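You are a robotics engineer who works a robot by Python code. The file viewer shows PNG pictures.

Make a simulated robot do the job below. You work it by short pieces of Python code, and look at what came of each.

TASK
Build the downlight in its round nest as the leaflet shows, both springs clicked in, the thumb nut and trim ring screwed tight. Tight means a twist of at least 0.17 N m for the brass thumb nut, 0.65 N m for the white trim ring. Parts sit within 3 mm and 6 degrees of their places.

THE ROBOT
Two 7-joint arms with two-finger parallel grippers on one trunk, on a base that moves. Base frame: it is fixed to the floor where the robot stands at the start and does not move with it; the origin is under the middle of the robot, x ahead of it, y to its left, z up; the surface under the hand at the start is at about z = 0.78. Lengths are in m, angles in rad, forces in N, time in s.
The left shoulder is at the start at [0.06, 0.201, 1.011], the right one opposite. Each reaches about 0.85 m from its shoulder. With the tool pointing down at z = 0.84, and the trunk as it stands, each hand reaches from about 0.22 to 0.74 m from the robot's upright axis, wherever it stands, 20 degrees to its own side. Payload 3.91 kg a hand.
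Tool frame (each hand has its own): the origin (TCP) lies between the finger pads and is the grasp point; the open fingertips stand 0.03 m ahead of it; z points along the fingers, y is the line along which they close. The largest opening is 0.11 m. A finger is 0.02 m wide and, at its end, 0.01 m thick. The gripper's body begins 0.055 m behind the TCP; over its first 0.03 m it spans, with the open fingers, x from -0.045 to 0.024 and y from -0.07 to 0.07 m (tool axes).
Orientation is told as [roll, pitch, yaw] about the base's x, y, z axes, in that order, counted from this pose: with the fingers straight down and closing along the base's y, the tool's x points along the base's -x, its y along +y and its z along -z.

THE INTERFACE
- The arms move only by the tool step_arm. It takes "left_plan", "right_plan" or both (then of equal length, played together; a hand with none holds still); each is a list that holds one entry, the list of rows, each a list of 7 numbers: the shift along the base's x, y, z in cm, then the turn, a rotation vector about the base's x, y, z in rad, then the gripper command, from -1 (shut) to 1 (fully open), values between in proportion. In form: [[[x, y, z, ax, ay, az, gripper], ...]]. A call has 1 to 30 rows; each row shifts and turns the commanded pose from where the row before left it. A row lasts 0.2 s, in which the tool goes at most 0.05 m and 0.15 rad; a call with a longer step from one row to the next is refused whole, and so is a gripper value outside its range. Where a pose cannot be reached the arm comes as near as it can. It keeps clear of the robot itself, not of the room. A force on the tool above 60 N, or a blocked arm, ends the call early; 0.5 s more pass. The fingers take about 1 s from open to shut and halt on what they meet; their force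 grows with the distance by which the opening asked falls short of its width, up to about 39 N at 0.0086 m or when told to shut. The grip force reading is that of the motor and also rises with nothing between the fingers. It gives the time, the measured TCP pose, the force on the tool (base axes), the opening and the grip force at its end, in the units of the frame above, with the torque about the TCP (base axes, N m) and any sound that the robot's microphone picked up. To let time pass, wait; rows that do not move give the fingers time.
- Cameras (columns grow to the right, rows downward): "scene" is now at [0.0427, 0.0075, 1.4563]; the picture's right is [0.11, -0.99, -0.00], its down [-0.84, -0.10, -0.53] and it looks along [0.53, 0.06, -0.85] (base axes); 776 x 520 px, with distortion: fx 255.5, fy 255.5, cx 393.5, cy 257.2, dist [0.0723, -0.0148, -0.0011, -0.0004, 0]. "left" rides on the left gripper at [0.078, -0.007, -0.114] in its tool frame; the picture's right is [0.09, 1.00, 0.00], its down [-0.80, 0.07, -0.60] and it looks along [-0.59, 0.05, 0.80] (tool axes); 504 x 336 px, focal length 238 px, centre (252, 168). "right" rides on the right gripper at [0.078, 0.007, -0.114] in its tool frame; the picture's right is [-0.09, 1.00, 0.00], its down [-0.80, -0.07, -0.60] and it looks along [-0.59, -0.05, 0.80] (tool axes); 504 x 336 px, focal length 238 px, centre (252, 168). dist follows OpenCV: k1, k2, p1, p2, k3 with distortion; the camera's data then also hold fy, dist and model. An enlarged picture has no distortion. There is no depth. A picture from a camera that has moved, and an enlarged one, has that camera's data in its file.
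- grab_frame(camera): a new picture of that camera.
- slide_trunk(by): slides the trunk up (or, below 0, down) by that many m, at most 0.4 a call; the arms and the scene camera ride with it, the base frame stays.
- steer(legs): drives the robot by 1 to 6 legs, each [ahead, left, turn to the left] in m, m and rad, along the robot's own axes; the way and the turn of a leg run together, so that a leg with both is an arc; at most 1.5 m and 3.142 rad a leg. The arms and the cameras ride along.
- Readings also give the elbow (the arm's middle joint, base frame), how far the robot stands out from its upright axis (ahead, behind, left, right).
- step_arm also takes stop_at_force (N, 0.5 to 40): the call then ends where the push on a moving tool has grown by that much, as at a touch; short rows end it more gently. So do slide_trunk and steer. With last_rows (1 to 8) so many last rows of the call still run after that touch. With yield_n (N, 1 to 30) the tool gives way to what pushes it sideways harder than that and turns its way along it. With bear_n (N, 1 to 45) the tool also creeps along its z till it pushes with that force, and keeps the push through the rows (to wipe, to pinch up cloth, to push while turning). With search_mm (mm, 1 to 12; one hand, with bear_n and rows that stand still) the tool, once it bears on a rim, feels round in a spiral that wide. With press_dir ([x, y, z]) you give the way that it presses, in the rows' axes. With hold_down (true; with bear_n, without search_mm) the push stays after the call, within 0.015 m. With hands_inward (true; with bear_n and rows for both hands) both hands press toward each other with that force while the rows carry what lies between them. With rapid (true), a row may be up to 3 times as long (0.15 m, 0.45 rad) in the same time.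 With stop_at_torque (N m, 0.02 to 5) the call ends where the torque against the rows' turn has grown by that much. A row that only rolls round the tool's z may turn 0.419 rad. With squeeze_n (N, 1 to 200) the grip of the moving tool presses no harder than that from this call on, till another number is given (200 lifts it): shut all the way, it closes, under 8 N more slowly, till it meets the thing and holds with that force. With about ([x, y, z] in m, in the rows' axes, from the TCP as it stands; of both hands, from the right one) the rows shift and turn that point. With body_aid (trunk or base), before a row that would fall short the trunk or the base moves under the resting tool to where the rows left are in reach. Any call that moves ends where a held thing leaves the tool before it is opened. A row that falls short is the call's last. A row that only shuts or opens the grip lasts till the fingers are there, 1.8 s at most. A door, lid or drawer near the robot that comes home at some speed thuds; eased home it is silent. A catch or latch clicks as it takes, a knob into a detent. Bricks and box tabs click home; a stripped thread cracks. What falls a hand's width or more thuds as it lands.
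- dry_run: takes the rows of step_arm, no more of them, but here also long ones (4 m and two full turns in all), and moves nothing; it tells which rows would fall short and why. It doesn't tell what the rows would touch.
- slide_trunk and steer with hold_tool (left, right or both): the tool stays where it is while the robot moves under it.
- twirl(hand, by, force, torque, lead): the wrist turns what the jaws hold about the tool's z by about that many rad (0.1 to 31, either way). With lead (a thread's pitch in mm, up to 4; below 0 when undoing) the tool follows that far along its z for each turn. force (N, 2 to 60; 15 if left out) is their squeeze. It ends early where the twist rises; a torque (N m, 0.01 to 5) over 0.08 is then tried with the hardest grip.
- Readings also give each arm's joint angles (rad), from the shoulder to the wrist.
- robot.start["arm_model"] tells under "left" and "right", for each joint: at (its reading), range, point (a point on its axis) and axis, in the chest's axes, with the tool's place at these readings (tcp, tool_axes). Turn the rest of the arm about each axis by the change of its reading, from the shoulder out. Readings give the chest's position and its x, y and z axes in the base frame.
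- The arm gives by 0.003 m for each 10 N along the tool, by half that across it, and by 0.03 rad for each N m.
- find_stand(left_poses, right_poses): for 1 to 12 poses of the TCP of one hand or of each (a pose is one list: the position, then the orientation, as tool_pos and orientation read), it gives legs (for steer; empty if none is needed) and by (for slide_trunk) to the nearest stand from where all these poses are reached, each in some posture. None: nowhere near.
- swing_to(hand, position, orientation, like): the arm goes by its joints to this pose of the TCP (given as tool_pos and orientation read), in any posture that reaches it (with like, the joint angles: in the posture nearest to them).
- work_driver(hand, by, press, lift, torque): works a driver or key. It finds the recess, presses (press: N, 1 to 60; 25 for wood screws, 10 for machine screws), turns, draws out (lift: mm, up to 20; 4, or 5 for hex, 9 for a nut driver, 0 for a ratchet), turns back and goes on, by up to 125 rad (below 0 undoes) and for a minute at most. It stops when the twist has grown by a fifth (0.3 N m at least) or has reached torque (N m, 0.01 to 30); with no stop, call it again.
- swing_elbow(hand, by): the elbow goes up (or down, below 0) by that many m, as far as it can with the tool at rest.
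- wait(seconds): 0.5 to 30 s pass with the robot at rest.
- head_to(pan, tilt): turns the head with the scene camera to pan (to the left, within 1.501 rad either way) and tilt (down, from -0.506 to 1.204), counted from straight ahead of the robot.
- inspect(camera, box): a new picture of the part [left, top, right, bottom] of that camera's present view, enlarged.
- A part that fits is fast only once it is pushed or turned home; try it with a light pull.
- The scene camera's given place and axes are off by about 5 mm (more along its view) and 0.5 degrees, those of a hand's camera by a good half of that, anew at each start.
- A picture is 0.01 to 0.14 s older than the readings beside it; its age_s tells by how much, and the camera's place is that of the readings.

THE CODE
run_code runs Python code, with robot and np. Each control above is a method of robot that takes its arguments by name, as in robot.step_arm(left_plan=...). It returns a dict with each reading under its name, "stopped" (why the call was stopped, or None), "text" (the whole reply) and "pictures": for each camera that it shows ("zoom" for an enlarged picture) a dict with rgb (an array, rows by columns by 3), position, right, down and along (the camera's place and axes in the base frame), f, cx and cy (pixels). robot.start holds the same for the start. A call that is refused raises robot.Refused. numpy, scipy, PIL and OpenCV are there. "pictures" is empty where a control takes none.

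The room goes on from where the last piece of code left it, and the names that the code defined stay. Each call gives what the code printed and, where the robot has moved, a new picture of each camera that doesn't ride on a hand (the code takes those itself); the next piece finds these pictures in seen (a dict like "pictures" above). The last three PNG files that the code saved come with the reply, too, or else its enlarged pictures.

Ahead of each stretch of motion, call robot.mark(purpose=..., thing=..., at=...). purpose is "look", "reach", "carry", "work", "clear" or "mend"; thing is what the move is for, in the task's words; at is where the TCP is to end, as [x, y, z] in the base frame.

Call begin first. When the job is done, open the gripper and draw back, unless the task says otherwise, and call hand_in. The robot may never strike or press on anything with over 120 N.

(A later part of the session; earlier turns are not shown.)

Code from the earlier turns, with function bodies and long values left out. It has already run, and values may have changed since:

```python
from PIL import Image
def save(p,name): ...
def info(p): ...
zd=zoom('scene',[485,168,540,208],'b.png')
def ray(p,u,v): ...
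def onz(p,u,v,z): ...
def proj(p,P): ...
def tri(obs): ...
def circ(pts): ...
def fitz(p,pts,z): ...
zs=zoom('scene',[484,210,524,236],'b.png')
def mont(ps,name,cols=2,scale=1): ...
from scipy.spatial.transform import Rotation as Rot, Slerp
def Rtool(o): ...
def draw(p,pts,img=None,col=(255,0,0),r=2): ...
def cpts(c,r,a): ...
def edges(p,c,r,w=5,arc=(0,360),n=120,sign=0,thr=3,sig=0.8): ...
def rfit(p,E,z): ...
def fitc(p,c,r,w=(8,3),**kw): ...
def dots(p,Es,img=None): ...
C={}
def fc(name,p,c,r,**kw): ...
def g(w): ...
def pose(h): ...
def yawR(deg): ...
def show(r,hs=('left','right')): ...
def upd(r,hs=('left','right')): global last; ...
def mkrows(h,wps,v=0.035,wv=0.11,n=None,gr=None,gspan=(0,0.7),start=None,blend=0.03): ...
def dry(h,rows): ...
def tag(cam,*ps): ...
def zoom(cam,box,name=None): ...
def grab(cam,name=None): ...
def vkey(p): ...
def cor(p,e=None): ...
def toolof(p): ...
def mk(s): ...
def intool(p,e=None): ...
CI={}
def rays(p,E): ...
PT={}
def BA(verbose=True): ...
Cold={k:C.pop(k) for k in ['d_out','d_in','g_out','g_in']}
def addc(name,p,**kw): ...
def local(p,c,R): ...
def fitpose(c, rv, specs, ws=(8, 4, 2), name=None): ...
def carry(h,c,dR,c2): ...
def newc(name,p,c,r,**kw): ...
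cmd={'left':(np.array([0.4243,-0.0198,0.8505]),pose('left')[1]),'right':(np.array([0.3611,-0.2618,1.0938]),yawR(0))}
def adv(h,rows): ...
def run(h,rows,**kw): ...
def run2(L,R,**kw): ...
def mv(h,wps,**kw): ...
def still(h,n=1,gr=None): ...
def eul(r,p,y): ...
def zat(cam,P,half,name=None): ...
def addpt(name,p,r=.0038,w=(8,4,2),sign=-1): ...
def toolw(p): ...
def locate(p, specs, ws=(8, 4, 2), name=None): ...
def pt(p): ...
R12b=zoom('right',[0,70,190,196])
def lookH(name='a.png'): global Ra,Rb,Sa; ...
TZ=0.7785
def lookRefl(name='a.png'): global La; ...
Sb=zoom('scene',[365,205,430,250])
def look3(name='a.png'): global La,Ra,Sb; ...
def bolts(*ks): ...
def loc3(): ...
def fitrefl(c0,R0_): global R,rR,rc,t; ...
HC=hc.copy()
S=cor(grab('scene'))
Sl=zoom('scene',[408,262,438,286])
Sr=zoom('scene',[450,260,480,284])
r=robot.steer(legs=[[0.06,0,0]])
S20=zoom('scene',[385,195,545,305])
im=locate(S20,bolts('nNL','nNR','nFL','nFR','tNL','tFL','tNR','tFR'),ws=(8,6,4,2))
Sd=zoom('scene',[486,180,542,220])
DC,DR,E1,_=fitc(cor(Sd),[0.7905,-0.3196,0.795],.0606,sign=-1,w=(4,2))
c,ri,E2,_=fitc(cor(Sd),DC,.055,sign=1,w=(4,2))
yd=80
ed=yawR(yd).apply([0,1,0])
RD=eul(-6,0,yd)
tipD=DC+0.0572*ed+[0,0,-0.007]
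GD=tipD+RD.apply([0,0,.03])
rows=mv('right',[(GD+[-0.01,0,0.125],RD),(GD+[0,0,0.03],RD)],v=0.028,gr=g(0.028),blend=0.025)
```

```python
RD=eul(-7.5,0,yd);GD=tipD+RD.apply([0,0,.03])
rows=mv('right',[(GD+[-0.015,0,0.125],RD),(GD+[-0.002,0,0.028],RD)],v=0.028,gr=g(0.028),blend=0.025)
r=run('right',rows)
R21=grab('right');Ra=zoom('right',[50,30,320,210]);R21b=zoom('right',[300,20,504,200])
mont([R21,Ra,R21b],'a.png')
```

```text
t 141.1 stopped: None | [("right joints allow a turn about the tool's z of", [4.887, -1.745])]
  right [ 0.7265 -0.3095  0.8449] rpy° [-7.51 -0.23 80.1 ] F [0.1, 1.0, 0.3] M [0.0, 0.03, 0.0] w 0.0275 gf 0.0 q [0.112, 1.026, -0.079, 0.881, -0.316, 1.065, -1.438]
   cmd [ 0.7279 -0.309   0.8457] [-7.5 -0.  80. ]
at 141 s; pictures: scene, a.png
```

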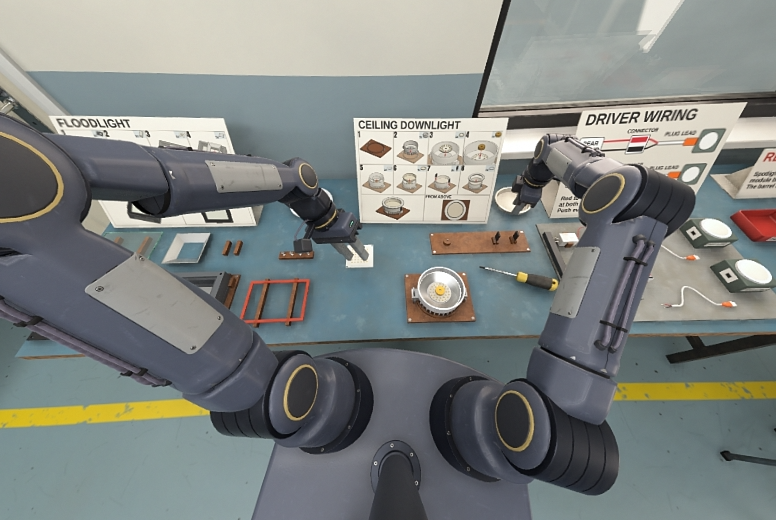

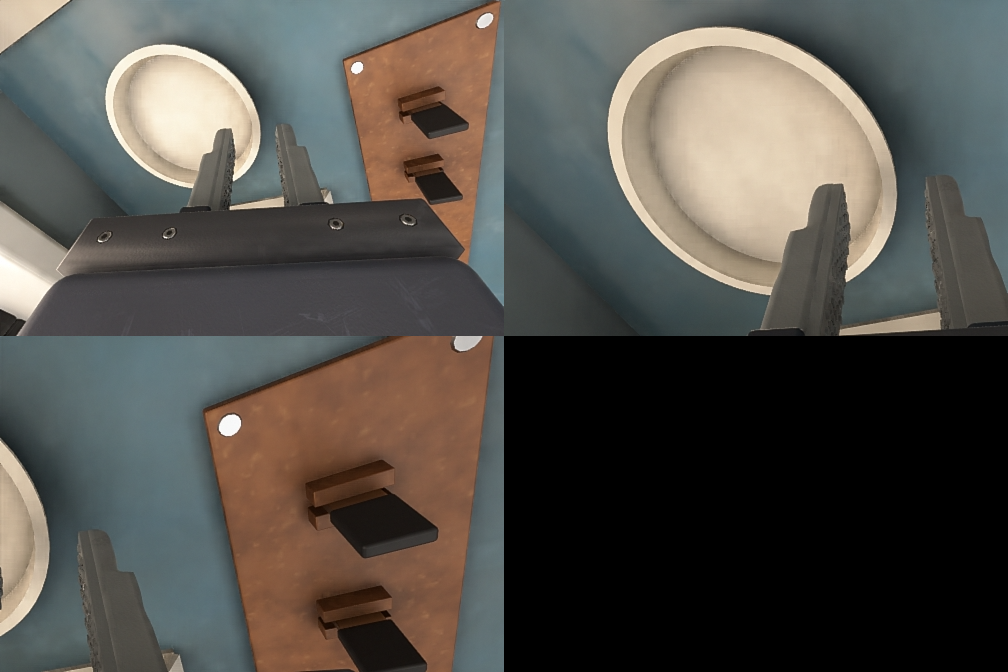

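```python
R21a=Ra;R21c=zoom('right',[330,0,504,116]);R21d=zoom('right',[340,80,504,210])
addpt('tFR',R21c,r=.0035);addpt('tNR',R21c,r=.0035)
for k in('nNL','nNR','nFL','nFR','tNL','tFL','tNR','tFR')[2:]: addpt(k,S20,r=.0035,w=(3,2))
newc('d_out',R21a,DC,.0606,sign=-1,w=(8,3),arc=(110,400));C['d_out']+= [(Sd,E1)]+Cold['d_out']
BA(False);print(CI['d_out'],CI['H_out'],PT['nNL'],PT['tFR'])
t,R=pt(R21a);DC=CI['d_out'][:3].copy();DR=CI['d_out'][3]
print(fitc(cor(R21a),DC,.055,sign=1,w=(4,2),arc=(280,400))[:2])
for z in (-.015,-.0135): print(fitc(cor(R21a),DC+[0,0,z],.0526,sign=0,w=(4,3),arc=(200,400),thr=.5)[:2])
```

```text
tFR [-0.0945 -1.0403  0.    ] 0.0035 40
tNR [ 0.2573 -1.1764  0.    ] 0.0035 40
nFL [-0.0849  0.0553  0.    ] 0.0034 40
nFR [ 0.0913 -0.0702  0.    ] 0.0034 40
tNL [0.1437 0.0333 0.    ] 0.0034 40
tFL [-0.07    0.0935  0.    ] 0.0034 40
tNR [ 0.1103 -0.1842  0.    ] 0.0034 40
tFR [-0.1971  0.099   0.    ] 0.0034 40
d_out [ 0.7897 -0.3198  0.795 ] 0.06089 115 0.102
scene [-3.2  0.2  7.4 -3.9 -3.5 -3.6] +- [1.1 1.  1.  1.4 1.5 1.2]
left [ 0.5 -0.1 -1.2  1.1 -0.8  2.2] +- [0.3 0.4 0.8 1.5 1.4 1.2]
right [-1.8 -3.9  1.8 -2.3 -0.5 -0.6] +- [0.3 0.4 0.8 1.8 1.4 1.2]
tip [0.0095 0.0299 0.0007]
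  big ('stip', 629, 160) 2.6
  big tp 2.2
[ 0.7894 -0.3195  0.7958  0.0606] [ 0.4046 -0.0768  0.8422  0.0611] [ 0.3283 -0.0047  0.7872] [ 0.6603 -0.3344  0.7848]
tool by camera [ 0.7269 -0.3108  0.8438] [-7.55 -0.17 79.98]
(array([ 0.7896, -0.3196,  0.7958]), np.float64(0.054704055326368864))
(array([ 0.7878, -0.3208,  0.7808]), np.float64(0.052773879750584556))
(array([ 0.7907, -0.3198,  0.7823]), np.float64(0.05148082374608165))
at 141 s; pictures: 203_zoom.png, 204_zoom.png
```

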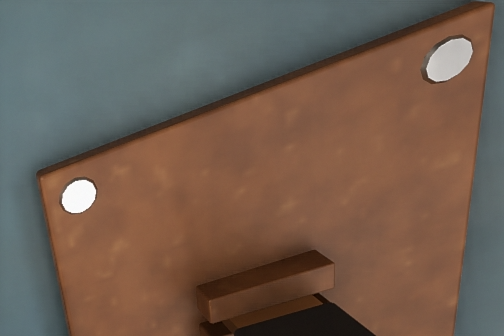

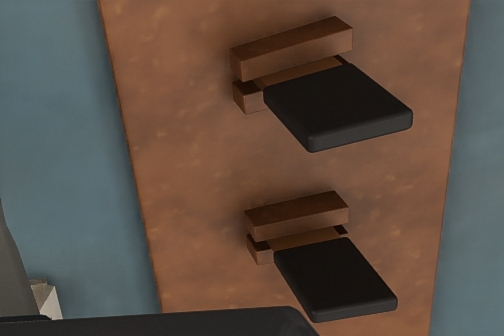

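```python
tipD=DC+0.0564*ed+[0,0,-0.0073];GD=tipD+RD.apply([0,0,.03])
cmd['right']=(t,cmd['right'][1])
r=run('right',mv('right',[(GD,None)],v=0.012))
Ra=zoom('right',[20,30,400,240]);im=locate(Ra,[(DC,DR,-1,(170,350))]+bolts('tFR'),ws=(6,3,2));t,R=pt(Ra);print('off',t-GD)
if np.abs(t-GD).max()<0.0022:
    r=run('right',still('right',1,-1),squeeze_n=200)
    Rb=zoom('right',[20,30,400,240]);locate(Rb,bolts('tFR'),ws=(6,3,2));t,R=pt(Rb)
    mont([im,Rb],'a.png')
else: mont([im],'a.png')
```

```text
t 142.5 stopped: None | [("right joints allow a turn about the tool's z of", [4.887, -1.745])]
  right [ 0.7289 -0.3065  0.8202] rpy° [-7.51 -0.11 79.98] F [-0.1, 0.5, -0.2] M [-0.01, -0.02, 0.02] w 0.0275 gf 0.2 q [0.122, 1.073, -0.08, 0.869, -0.318, 1.028, -1.431]
   cmd [ 0.73   -0.309   0.8182] [-7.5 -0.  80. ]
view fix mm/mrad [-0.4 -0.7 -0.4  0.3 -0.1  0.6] res 0.08
tool by camera [ 0.7304 -0.308   0.8192] [-7.38 -0.21 80.03]
off [0.0004 0.0011 0.001 ]
t 143.3 stopped: None | [('left_mean force', [0.11, -0.27, 0.18]), ('right_mean force', [-0.17, -0.52, 0.11]), ("right joints allow a turn about the tool's z of", [4.887, -1.745])]
  right [ 0.7289 -0.3063  0.8203] rpy° [-7.56 -0.23 79.98] F [-0.1, 0.0, 1.8] M [0.07, -0.05, -0.05] w 0.0048 gf 39.3 q [0.122, 1.073, -0.08, 0.871, -0.318, 1.026, -1.431]
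   cmd [ 0.73   -0.309   0.8182] [-7.5 -0.  80. ]
view fix mm/mrad [-0.3  1.2  0.6 -0.3 -0.1  0.1] res 0.01
tool by camera [ 0.7302 -0.3076  0.819 ] [-7.63 -0.15 79.88]
at 143 s; pictures: scene, a.png
```

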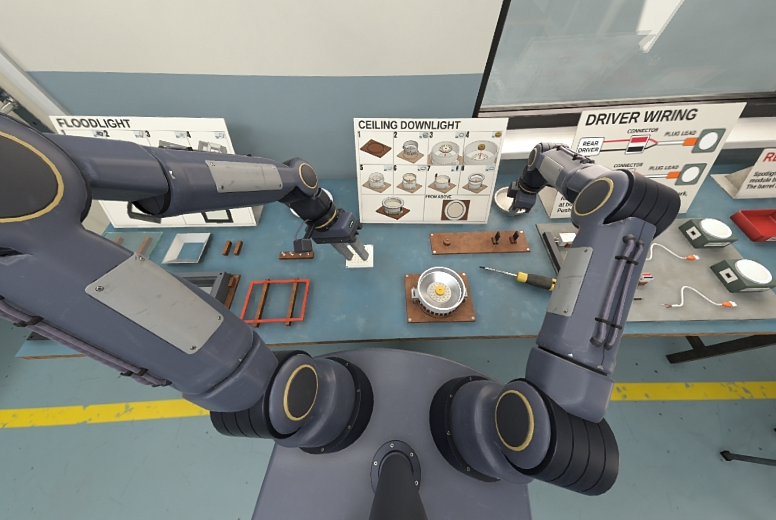

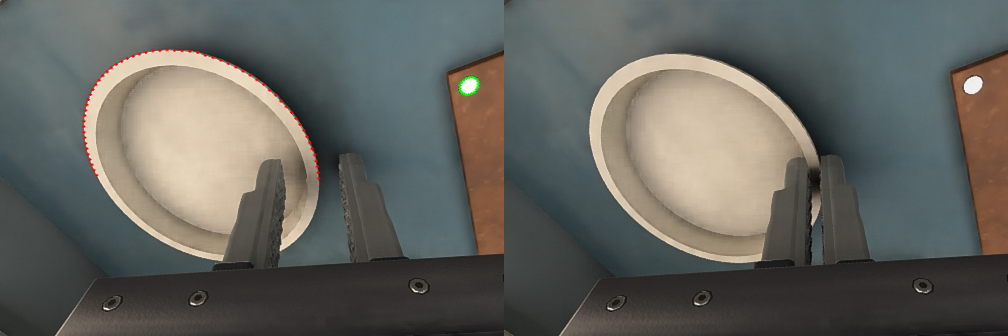

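```python
HC=np.array([0.4053,-0.0765,0.8423])
yp=60
T=np.array([HC[0],HC[1],0.872])+yawR(yp-yd).apply(t-DC)
p0=cmd['right'][0]
rows=mv('right',[(p0+[-0.005,0,0.095],None),([0.56,-0.295,0.925],None),(T+[0,0,0.028],eul(-7.5,0,yp)),(T,None)],v=0.024,blend=0.03)
txt=robot.dry_run(right_plan=[rows[:29]+[[0,0,-4,0,0,0,-1]]])['text'];print(T,len(rows),txt)
if txt.startswith('every'):
    robot.mark(purpose='carry',thing='diffuser dish',at=[T[0],T[1],0.869])
    r=run('right',rows)
    Ra=zoom('right',[20,10,360,237]);La=zat('left',HC,100);Sb=zoom('scene',[385,245,495,325])
    mont([Ra,La,Sb],'a.png')
```

```text
[ 0.3538 -0.045   0.8952] 28 every row is in reach
t 149.2 stopped: None | [("right joints allow a turn about the tool's z of", [3.84, -3.665])]
  right [ 0.3546 -0.0405  0.8983] rpy° [-7.16  0.06 60.45] F [0.5, 1.0, -0.7] M [-0.01, 0.04, -0.04] w 0.0047 gf 39.0 q [-0.796, 0.443, -0.063, 2.232, -0.534, 0.74, 0.106]
   cmd [ 0.3538 -0.045   0.8952] [-7.5  0.  60. ]
at 149 s; pictures: scene, a.png
```

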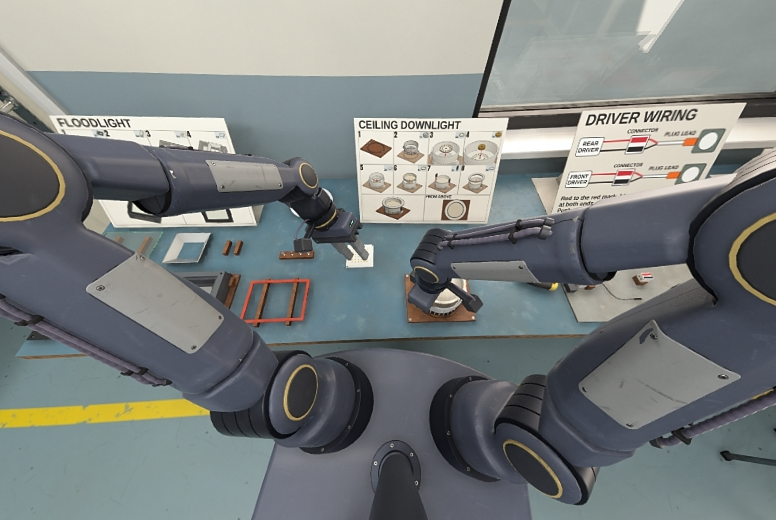

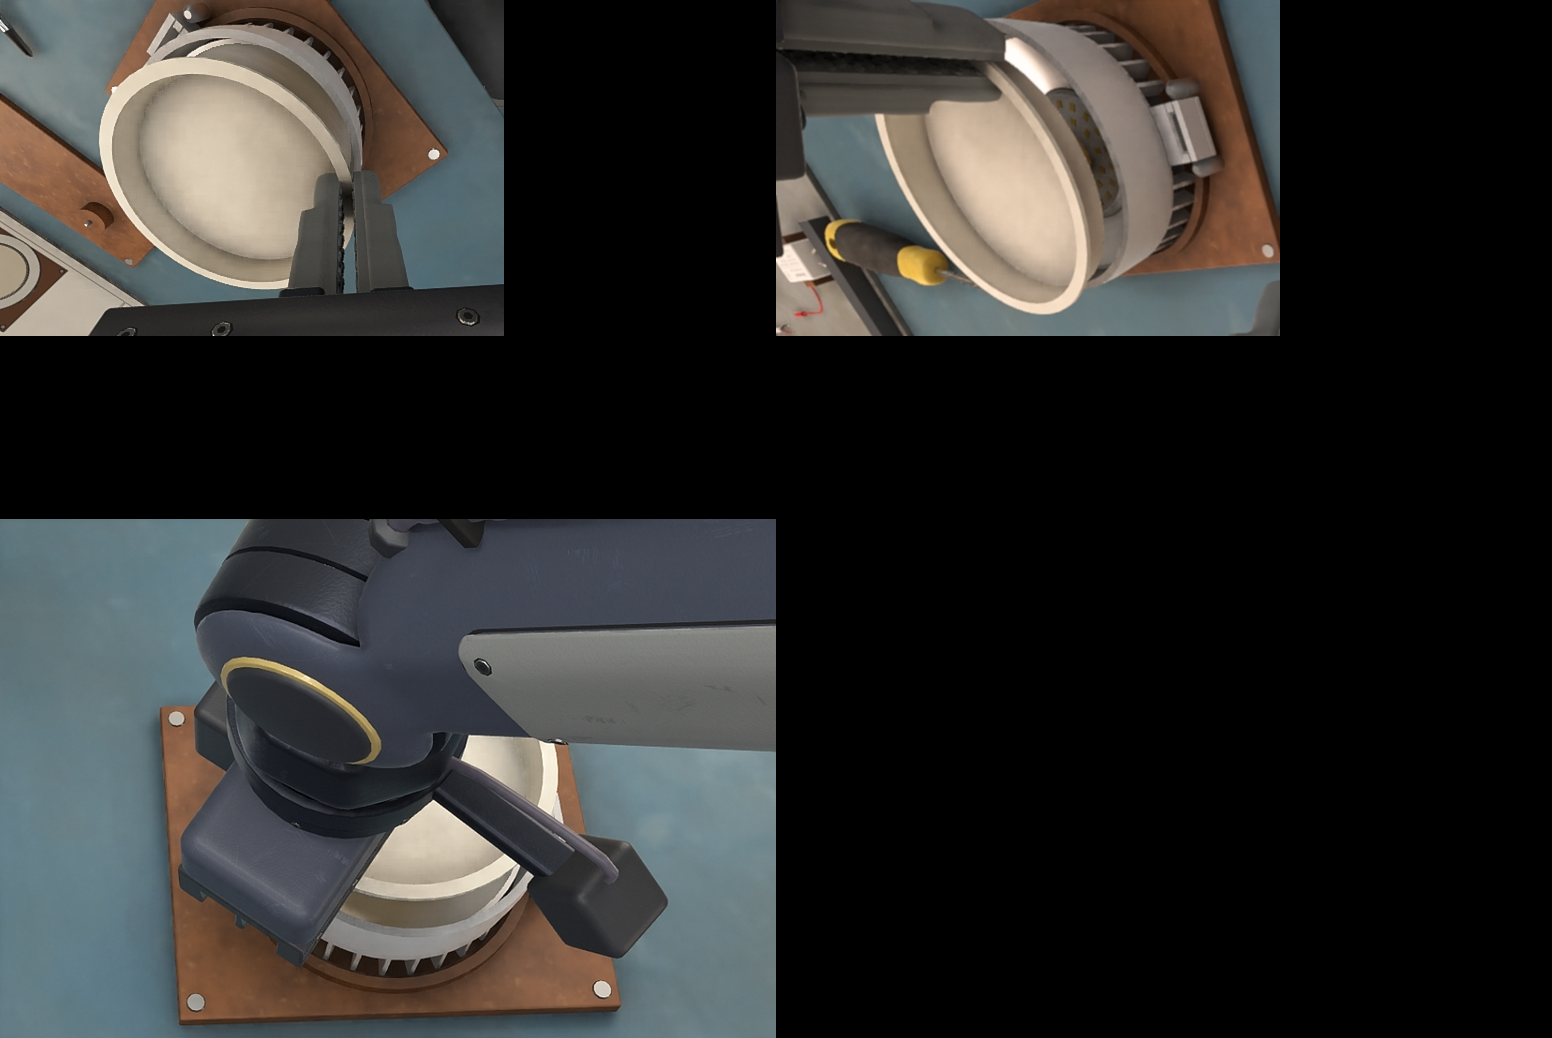

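```python
Lw=zoom('left',[60,0,300,160]);Rw=zoom('right',[60,0,360,200])
o=[locate(Rw,bolts('nNL')+[(HC,.061,-1,(170,270))],ws=(8,4,2)),locate(Lw,bolts('nFL','nNL'),ws=(6,3,2)),locate(Sb,bolts('nNL','nNR','nFL'),ws=(5,3,2))]
mont(o,'b.png')
t0,R0_=t,R
t,R=pt(Ra);dc_t=R0_.inv().apply(DC-t0)
dc,dR_=fitpose(t+R.apply(dc_t),[0,0],[(Ra,DR,-0.0,-1,(280,420)),(Ra,.0548,0,1,(170,400)),(La,DR,0,-1,(270,400)),(La,.0548,0,1,(-60,120)),(Sb,.0548,0,1,(170,230))],ws=(8,4,2),name='a.png')
print(dc-HC)
```

```text
view fix mm/mrad [-0.3  0.3 -0.5 -0.3 -0.4  0.3] res 0.05
view fix mm/mrad [ 0.2  0.2  0.1 -0.1  0.1  0. ] res 0.04
view fix mm/mrad [ 0.2  0.1  0.3  0.1 -0.1 -0.4] res 0.07
tool by camera [ 0.3548 -0.0423  0.8969] [-7.01 -0.05 60.44]
centre [ 0.4072 -0.0718  0.8721] tilt° [0.25 1.89] med res mm 0.17
[0.0019 0.0047 0.0298]
at 149 s; pictures: b.png, a.png
```

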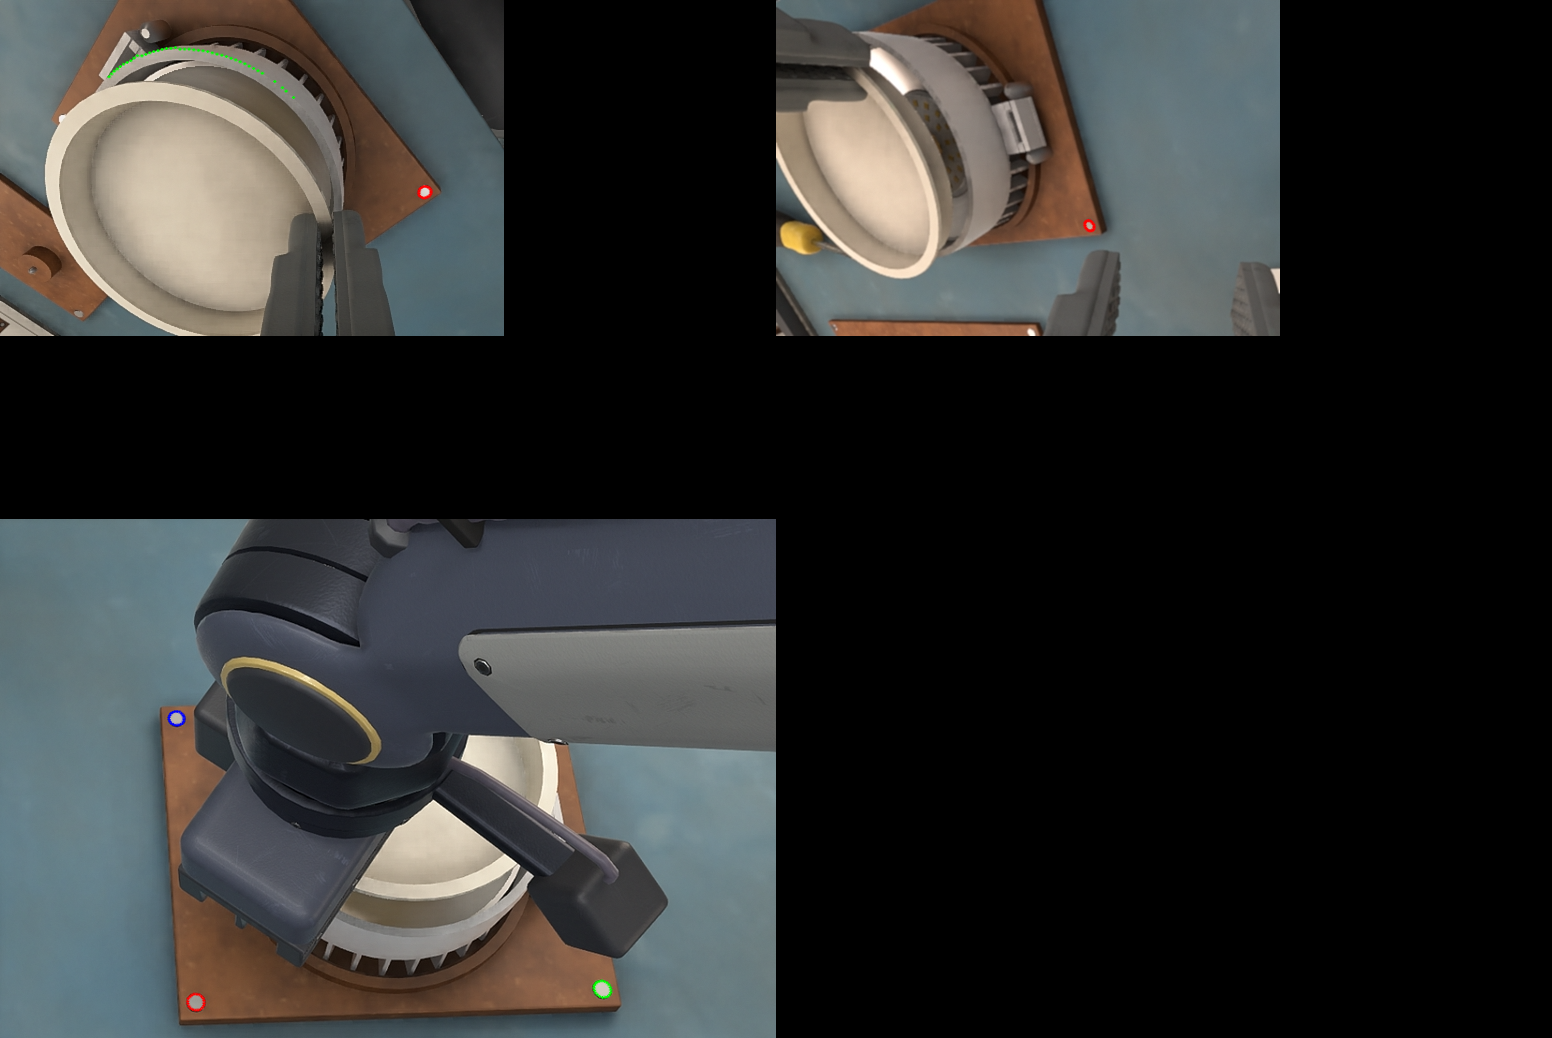

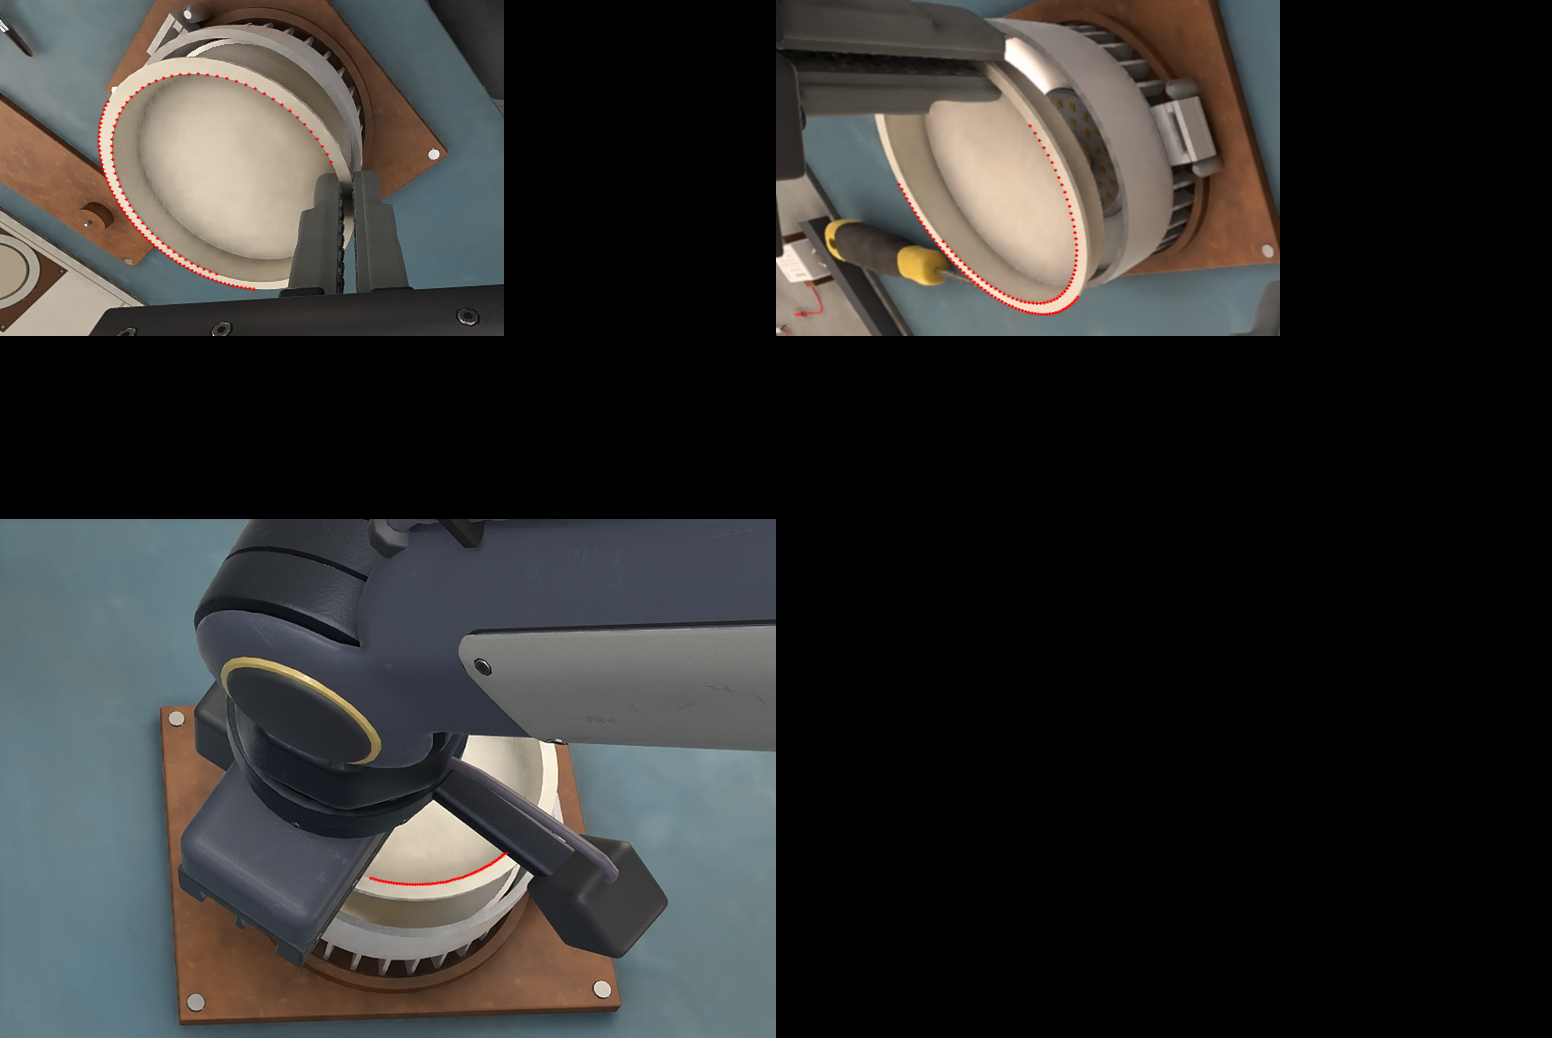

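```python
def relmove(h,t,c,dR,c2,**kw):
    d=np.array(c2)+dR.apply(t-c)-t
    return mv(h,[(cmd[h][0]+d,dR*cmd[h][1])],**kw)
dc_t=R.inv().apply(dc-t);dR_t=R.inv()*dR_
cr=Rot.from_rotvec(-dR_.as_rotvec()*0.7)
rows=relmove('right',t,dc,cr,[HC[0],HC[1]+0.0005,0.8625],n=3)+[[0,0,-0.3,0,0,0,-1]]*2
r=run('right',rows,stop_at_force=3)
def lookD():
    global t,R,dc,dR_,Ra,La,Sb
    Ra=zoom('right',[20,0,380,240]);La=zoom('left',[30,0,270,160]);Sb=zoom('scene',[385,245,495,325])
    locate(Ra,bolts('nNL'),ws=(8,4,2)),locate(La,bolts('nFL'),ws=(6,3,2)),locate(Sb,bolts('nNL','nNR','nFL'),ws=(5,3,2));t,R=pt(Ra)
    dc,dR_=fitpose(t+R.apply(dc_t),(R*dR_t).as_rotvec(),[(Ra,DR,-0.0,-1,(300,420)),(Ra,.0548,0,1,(170,400)),(La,DR,0,-1,(270,400)),(La,.0548,0,1,(-60,120)),(Sb,.0548,0,1,(170,230))],ws=(5,3,2),name='a.png')
    print('dish - housing',dc-HC)
lookD()
```

```text
t 150.6 stopped: None | [("right joints allow a turn about the tool's z of", [3.84, -3.665])]
  right [ 0.3533 -0.0466  0.8807] rpy° [-8.48 -0.46 60.16] F [-0.6, -0.3, -0.2] M [0.0, 0.03, -0.02] w 0.0047 gf 39.0 q [-0.82, 0.482, -0.099, 2.274, -0.599, 0.661, 0.183]
   cmd [ 0.3513 -0.0492  0.8782] [-8.74 -0.51 60.01]
view fix mm/mrad [-0.5  0.6  0.2 -0.2 -0.2  0. ] res 0.03
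view fix mm/mrad [ 0.1  0.2  0.1 -0.1  0.1  0. ] res 0.04
view fix mm/mrad [ 0.1 -0.  -0.2  0.  -0.  -0.2] res 0.09
tool by camera [ 0.3522 -0.0471  0.8809] [-8.47 -0.45 60.07]
centre [ 0.4057 -0.0769  0.8558] tilt° [ 0.2  -0.46] med res mm 0.22
dish - housing [ 0.0004 -0.0004  0.0135]
at 151 s; pictures: scene, a.png
```

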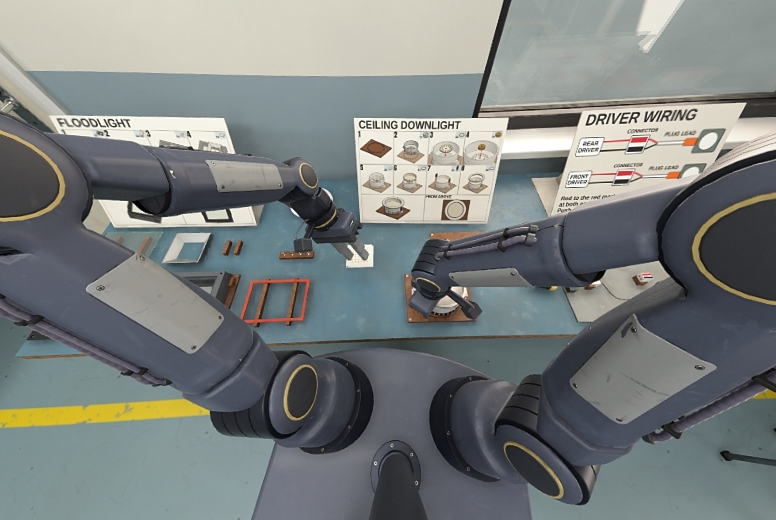

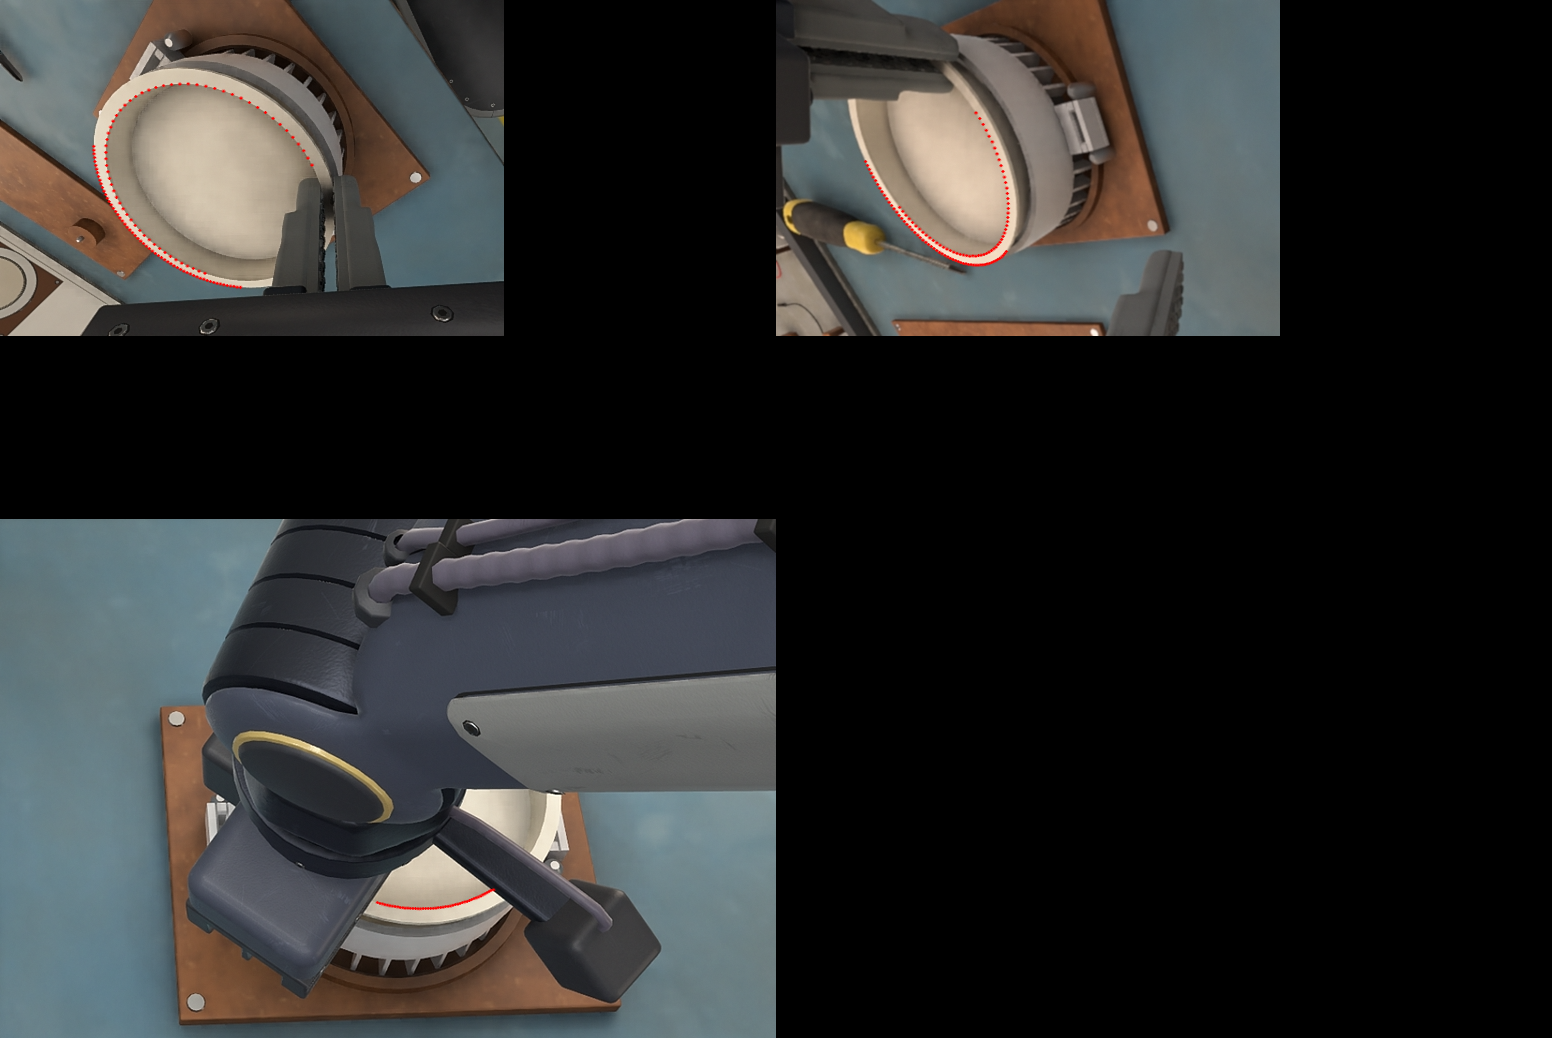

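```python
r=run('right',[[-0.05,0.05,-0.25,0,0,0,-1]]+[[0,0,-0.18,0,0,0,-1]]*6,stop_at_force=3)
lookD()
```

```text
t 152.1 stopped: stopped in row 5 (right hand): the force on the tool changed by as much as was asked; the commanded pose now lies on the row's line, as far along as the tool got | [("right joints allow a turn about the tool's z of", [3.84, -3.665]), ('stopped in row 5 (right hand)', "the force on the tool changed by as much as was asked; the commanded pose now lies on the row's line, as far along as the tool got")]
  right [ 0.3497 -0.046   0.8758] rpy° [-8.42 -0.34 60.1 ] F [0.4, 0.4, -0.7] M [0.0, 0.04, -0.03] w 0.0047 gf 38.9 q [-0.826, 0.499, -0.106, 2.281, -0.611, 0.639, 0.201]
   cmd [ 0.3497 -0.046   0.8758] [-8.42 -0.34 60.1 ]
view fix mm/mrad [ 0.2  0.9  0.1 -0.3  0.1  0.1] res 0.09
view fix mm/mrad [ 0.2  0.3  0.1 -0.1  0.1  0. ] res 0.04
view fix mm/mrad [ 0.2 -0.  -0.1  0.   0.  -0.4] res 0.1
tool by camera [ 0.3506 -0.0464  0.8742] [-8.52 -0.36 60.01]
centre [ 0.4037 -0.0765  0.8499] tilt° [0.15 0.16] med res mm 0.09
dish - housing [-0.0016 -0.      0.0076]
at 152 s; pictures: scene, a.png
```

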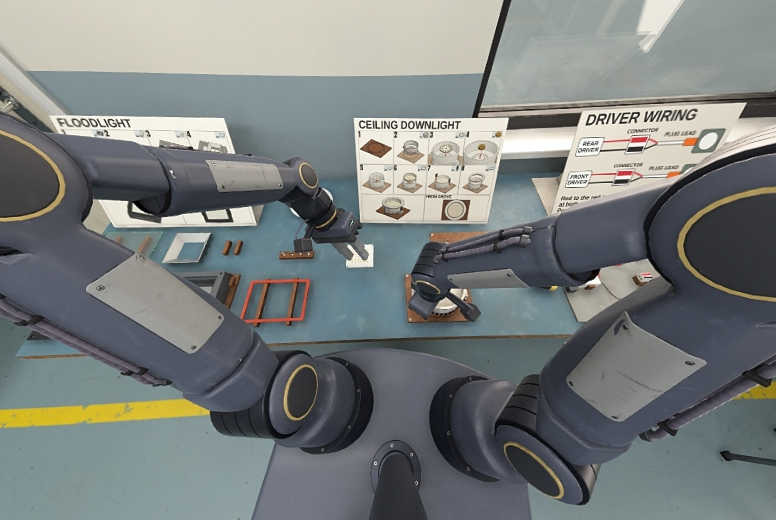

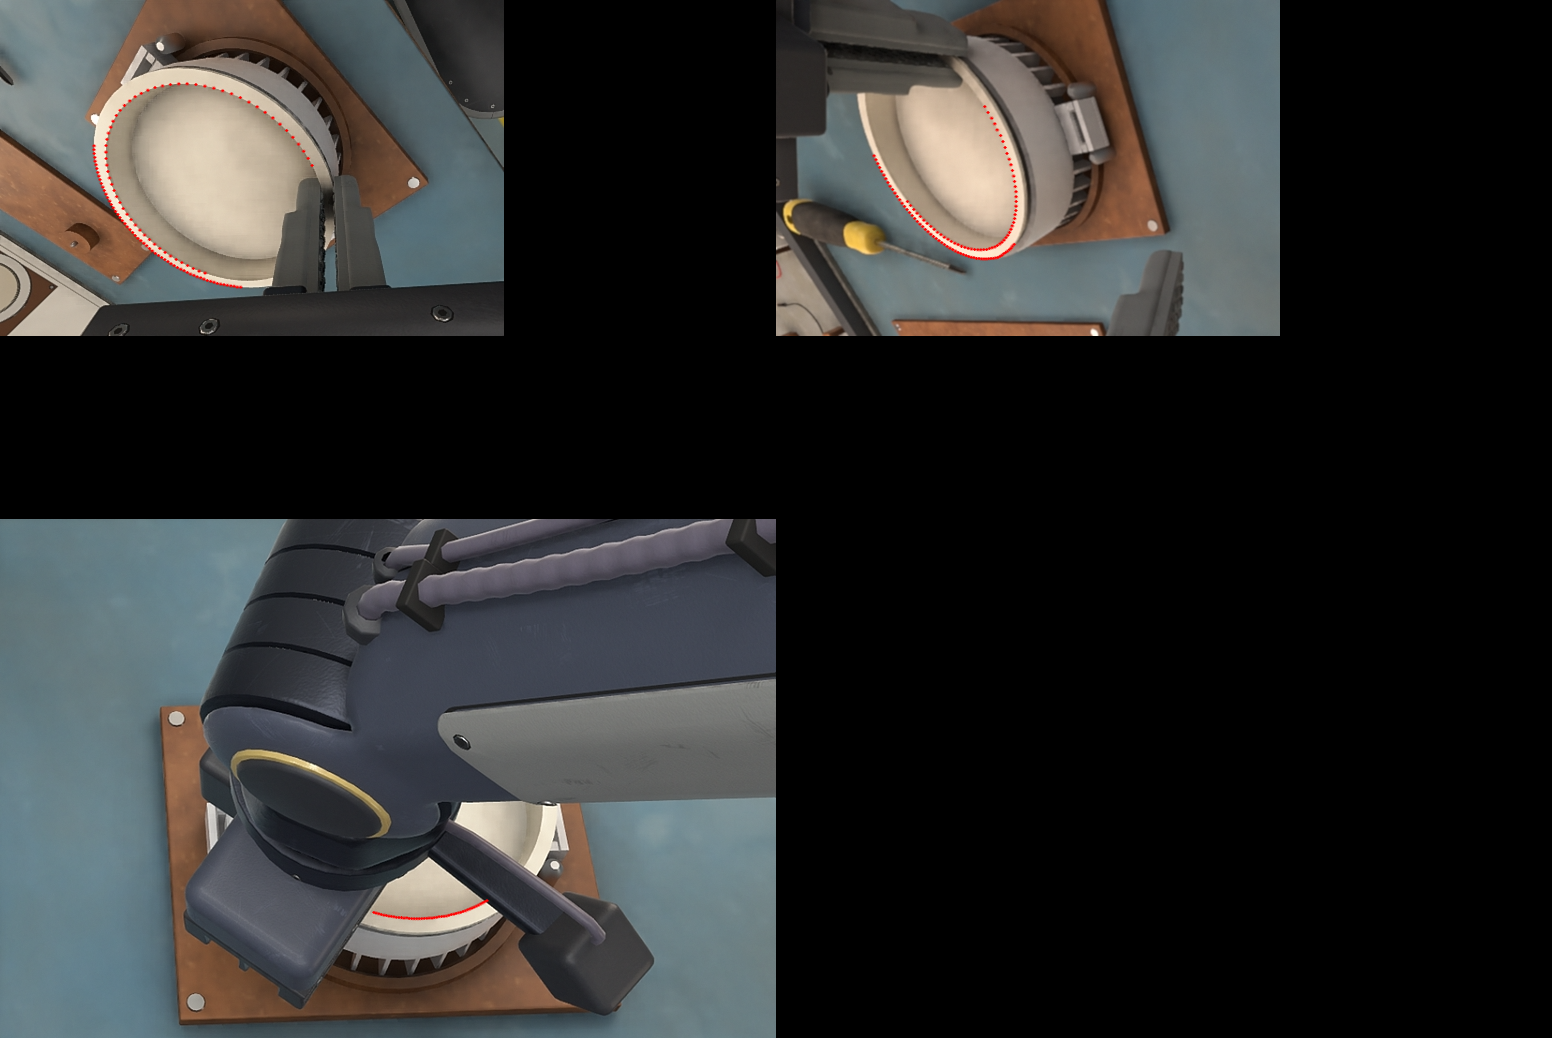

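```python
robot.mark(purpose='clear',thing='diffuser dish',at=[0.351,-0.046,0.915])
cmd['right']=(t+[-0.0005,-0.001,-0.0015],cmd['right'][1])
r=run('right',still('right',1,g(0.022)))
dc_t=R.inv().apply(np.array([HC[0],HC[1],0.8445])-t)
lookD()
print('sp1',tri([(cor(zs),279,184),(cor(R12b),374,215),(cor(R21d),354,311)]))
print('sp2',tri([(cor(zs),562,177.5),(cor(R12b),156,232),(cor(R21d),360,132)]))
print('sp2 far end',tri([(cor(zs),549,143),(cor(R12b),177,261),(cor(R21d),309,145)]),'near end',tri([(cor(zs),575,212),(cor(R12b),135,202),(cor(R21d),412,118)]))
print('sp2 sleeve bottom near',tri([(cor(zs),527,296),(cor(R12b),199,154)]))
Ls=zat('left',[0.3947,-0.008,0.81],42);Rs=zat('right',[0.416,-0.145,0.81],42);mont([Ls,Rs,Sl,Sr],'b.png')
```

```text
t 152.9 stopped: None | [('left_mean force', [0.07, 0.08, 0.04]), ('right_mean force', [0.11, -0.16, 0.34]), ("right joints allow a turn about the tool's z of", [3.84, -3.665])]
  right [ 0.352  -0.0446  0.8745] rpy° [-8.48 -0.34 59.93] F [0.0, -0.2, 0.2] M [-0.02, 0.03, 0.01] w 0.0217 gf 0.1 q [-0.824, 0.503, -0.106, 2.278, -0.611, 0.639, 0.199]
   cmd [ 0.3501 -0.0474  0.8727] [-8.42 -0.34 60.1 ]
view fix mm/mrad [-0.4  1.   0.3 -0.3 -0.1  0.1] res 0.03
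view fix mm/mrad [ 0.2  0.3  0.1 -0.1  0.1  0. ] res 0.06
view fix mm/mrad [ 0.2 -0.  -0.1  0.   0.  -0.3] res 0.08
tool by camera [ 0.3514 -0.046   0.8739] [-8.52 -0.32 60.02]
centre [ 0.4048 -0.0767  0.8442] tilt° [-0.07 -0.47] med res mm 0.18
dish - housing [-0.0005 -0.0002  0.0019]
sp1 (array([ 0.6135, -0.2476,  0.8235]), [0.19, 0.47, 0.28])
sp2 (array([ 0.6218, -0.3019,  0.8236]), [0.04, 0.15, 0.17])
sp2 far end (array([ 0.6307, -0.3005,  0.8233]), [0.22, 0.14, 0.35]) near end (array([ 0.6131, -0.3034,  0.8237]), [0.11, 0.06, 0.08])
sp2 sleeve bottom near (array([ 0.6139, -0.3043,  0.7972]), [0.07, 0.07])
at 153 s; pictures: scene, a.png, b.png
```

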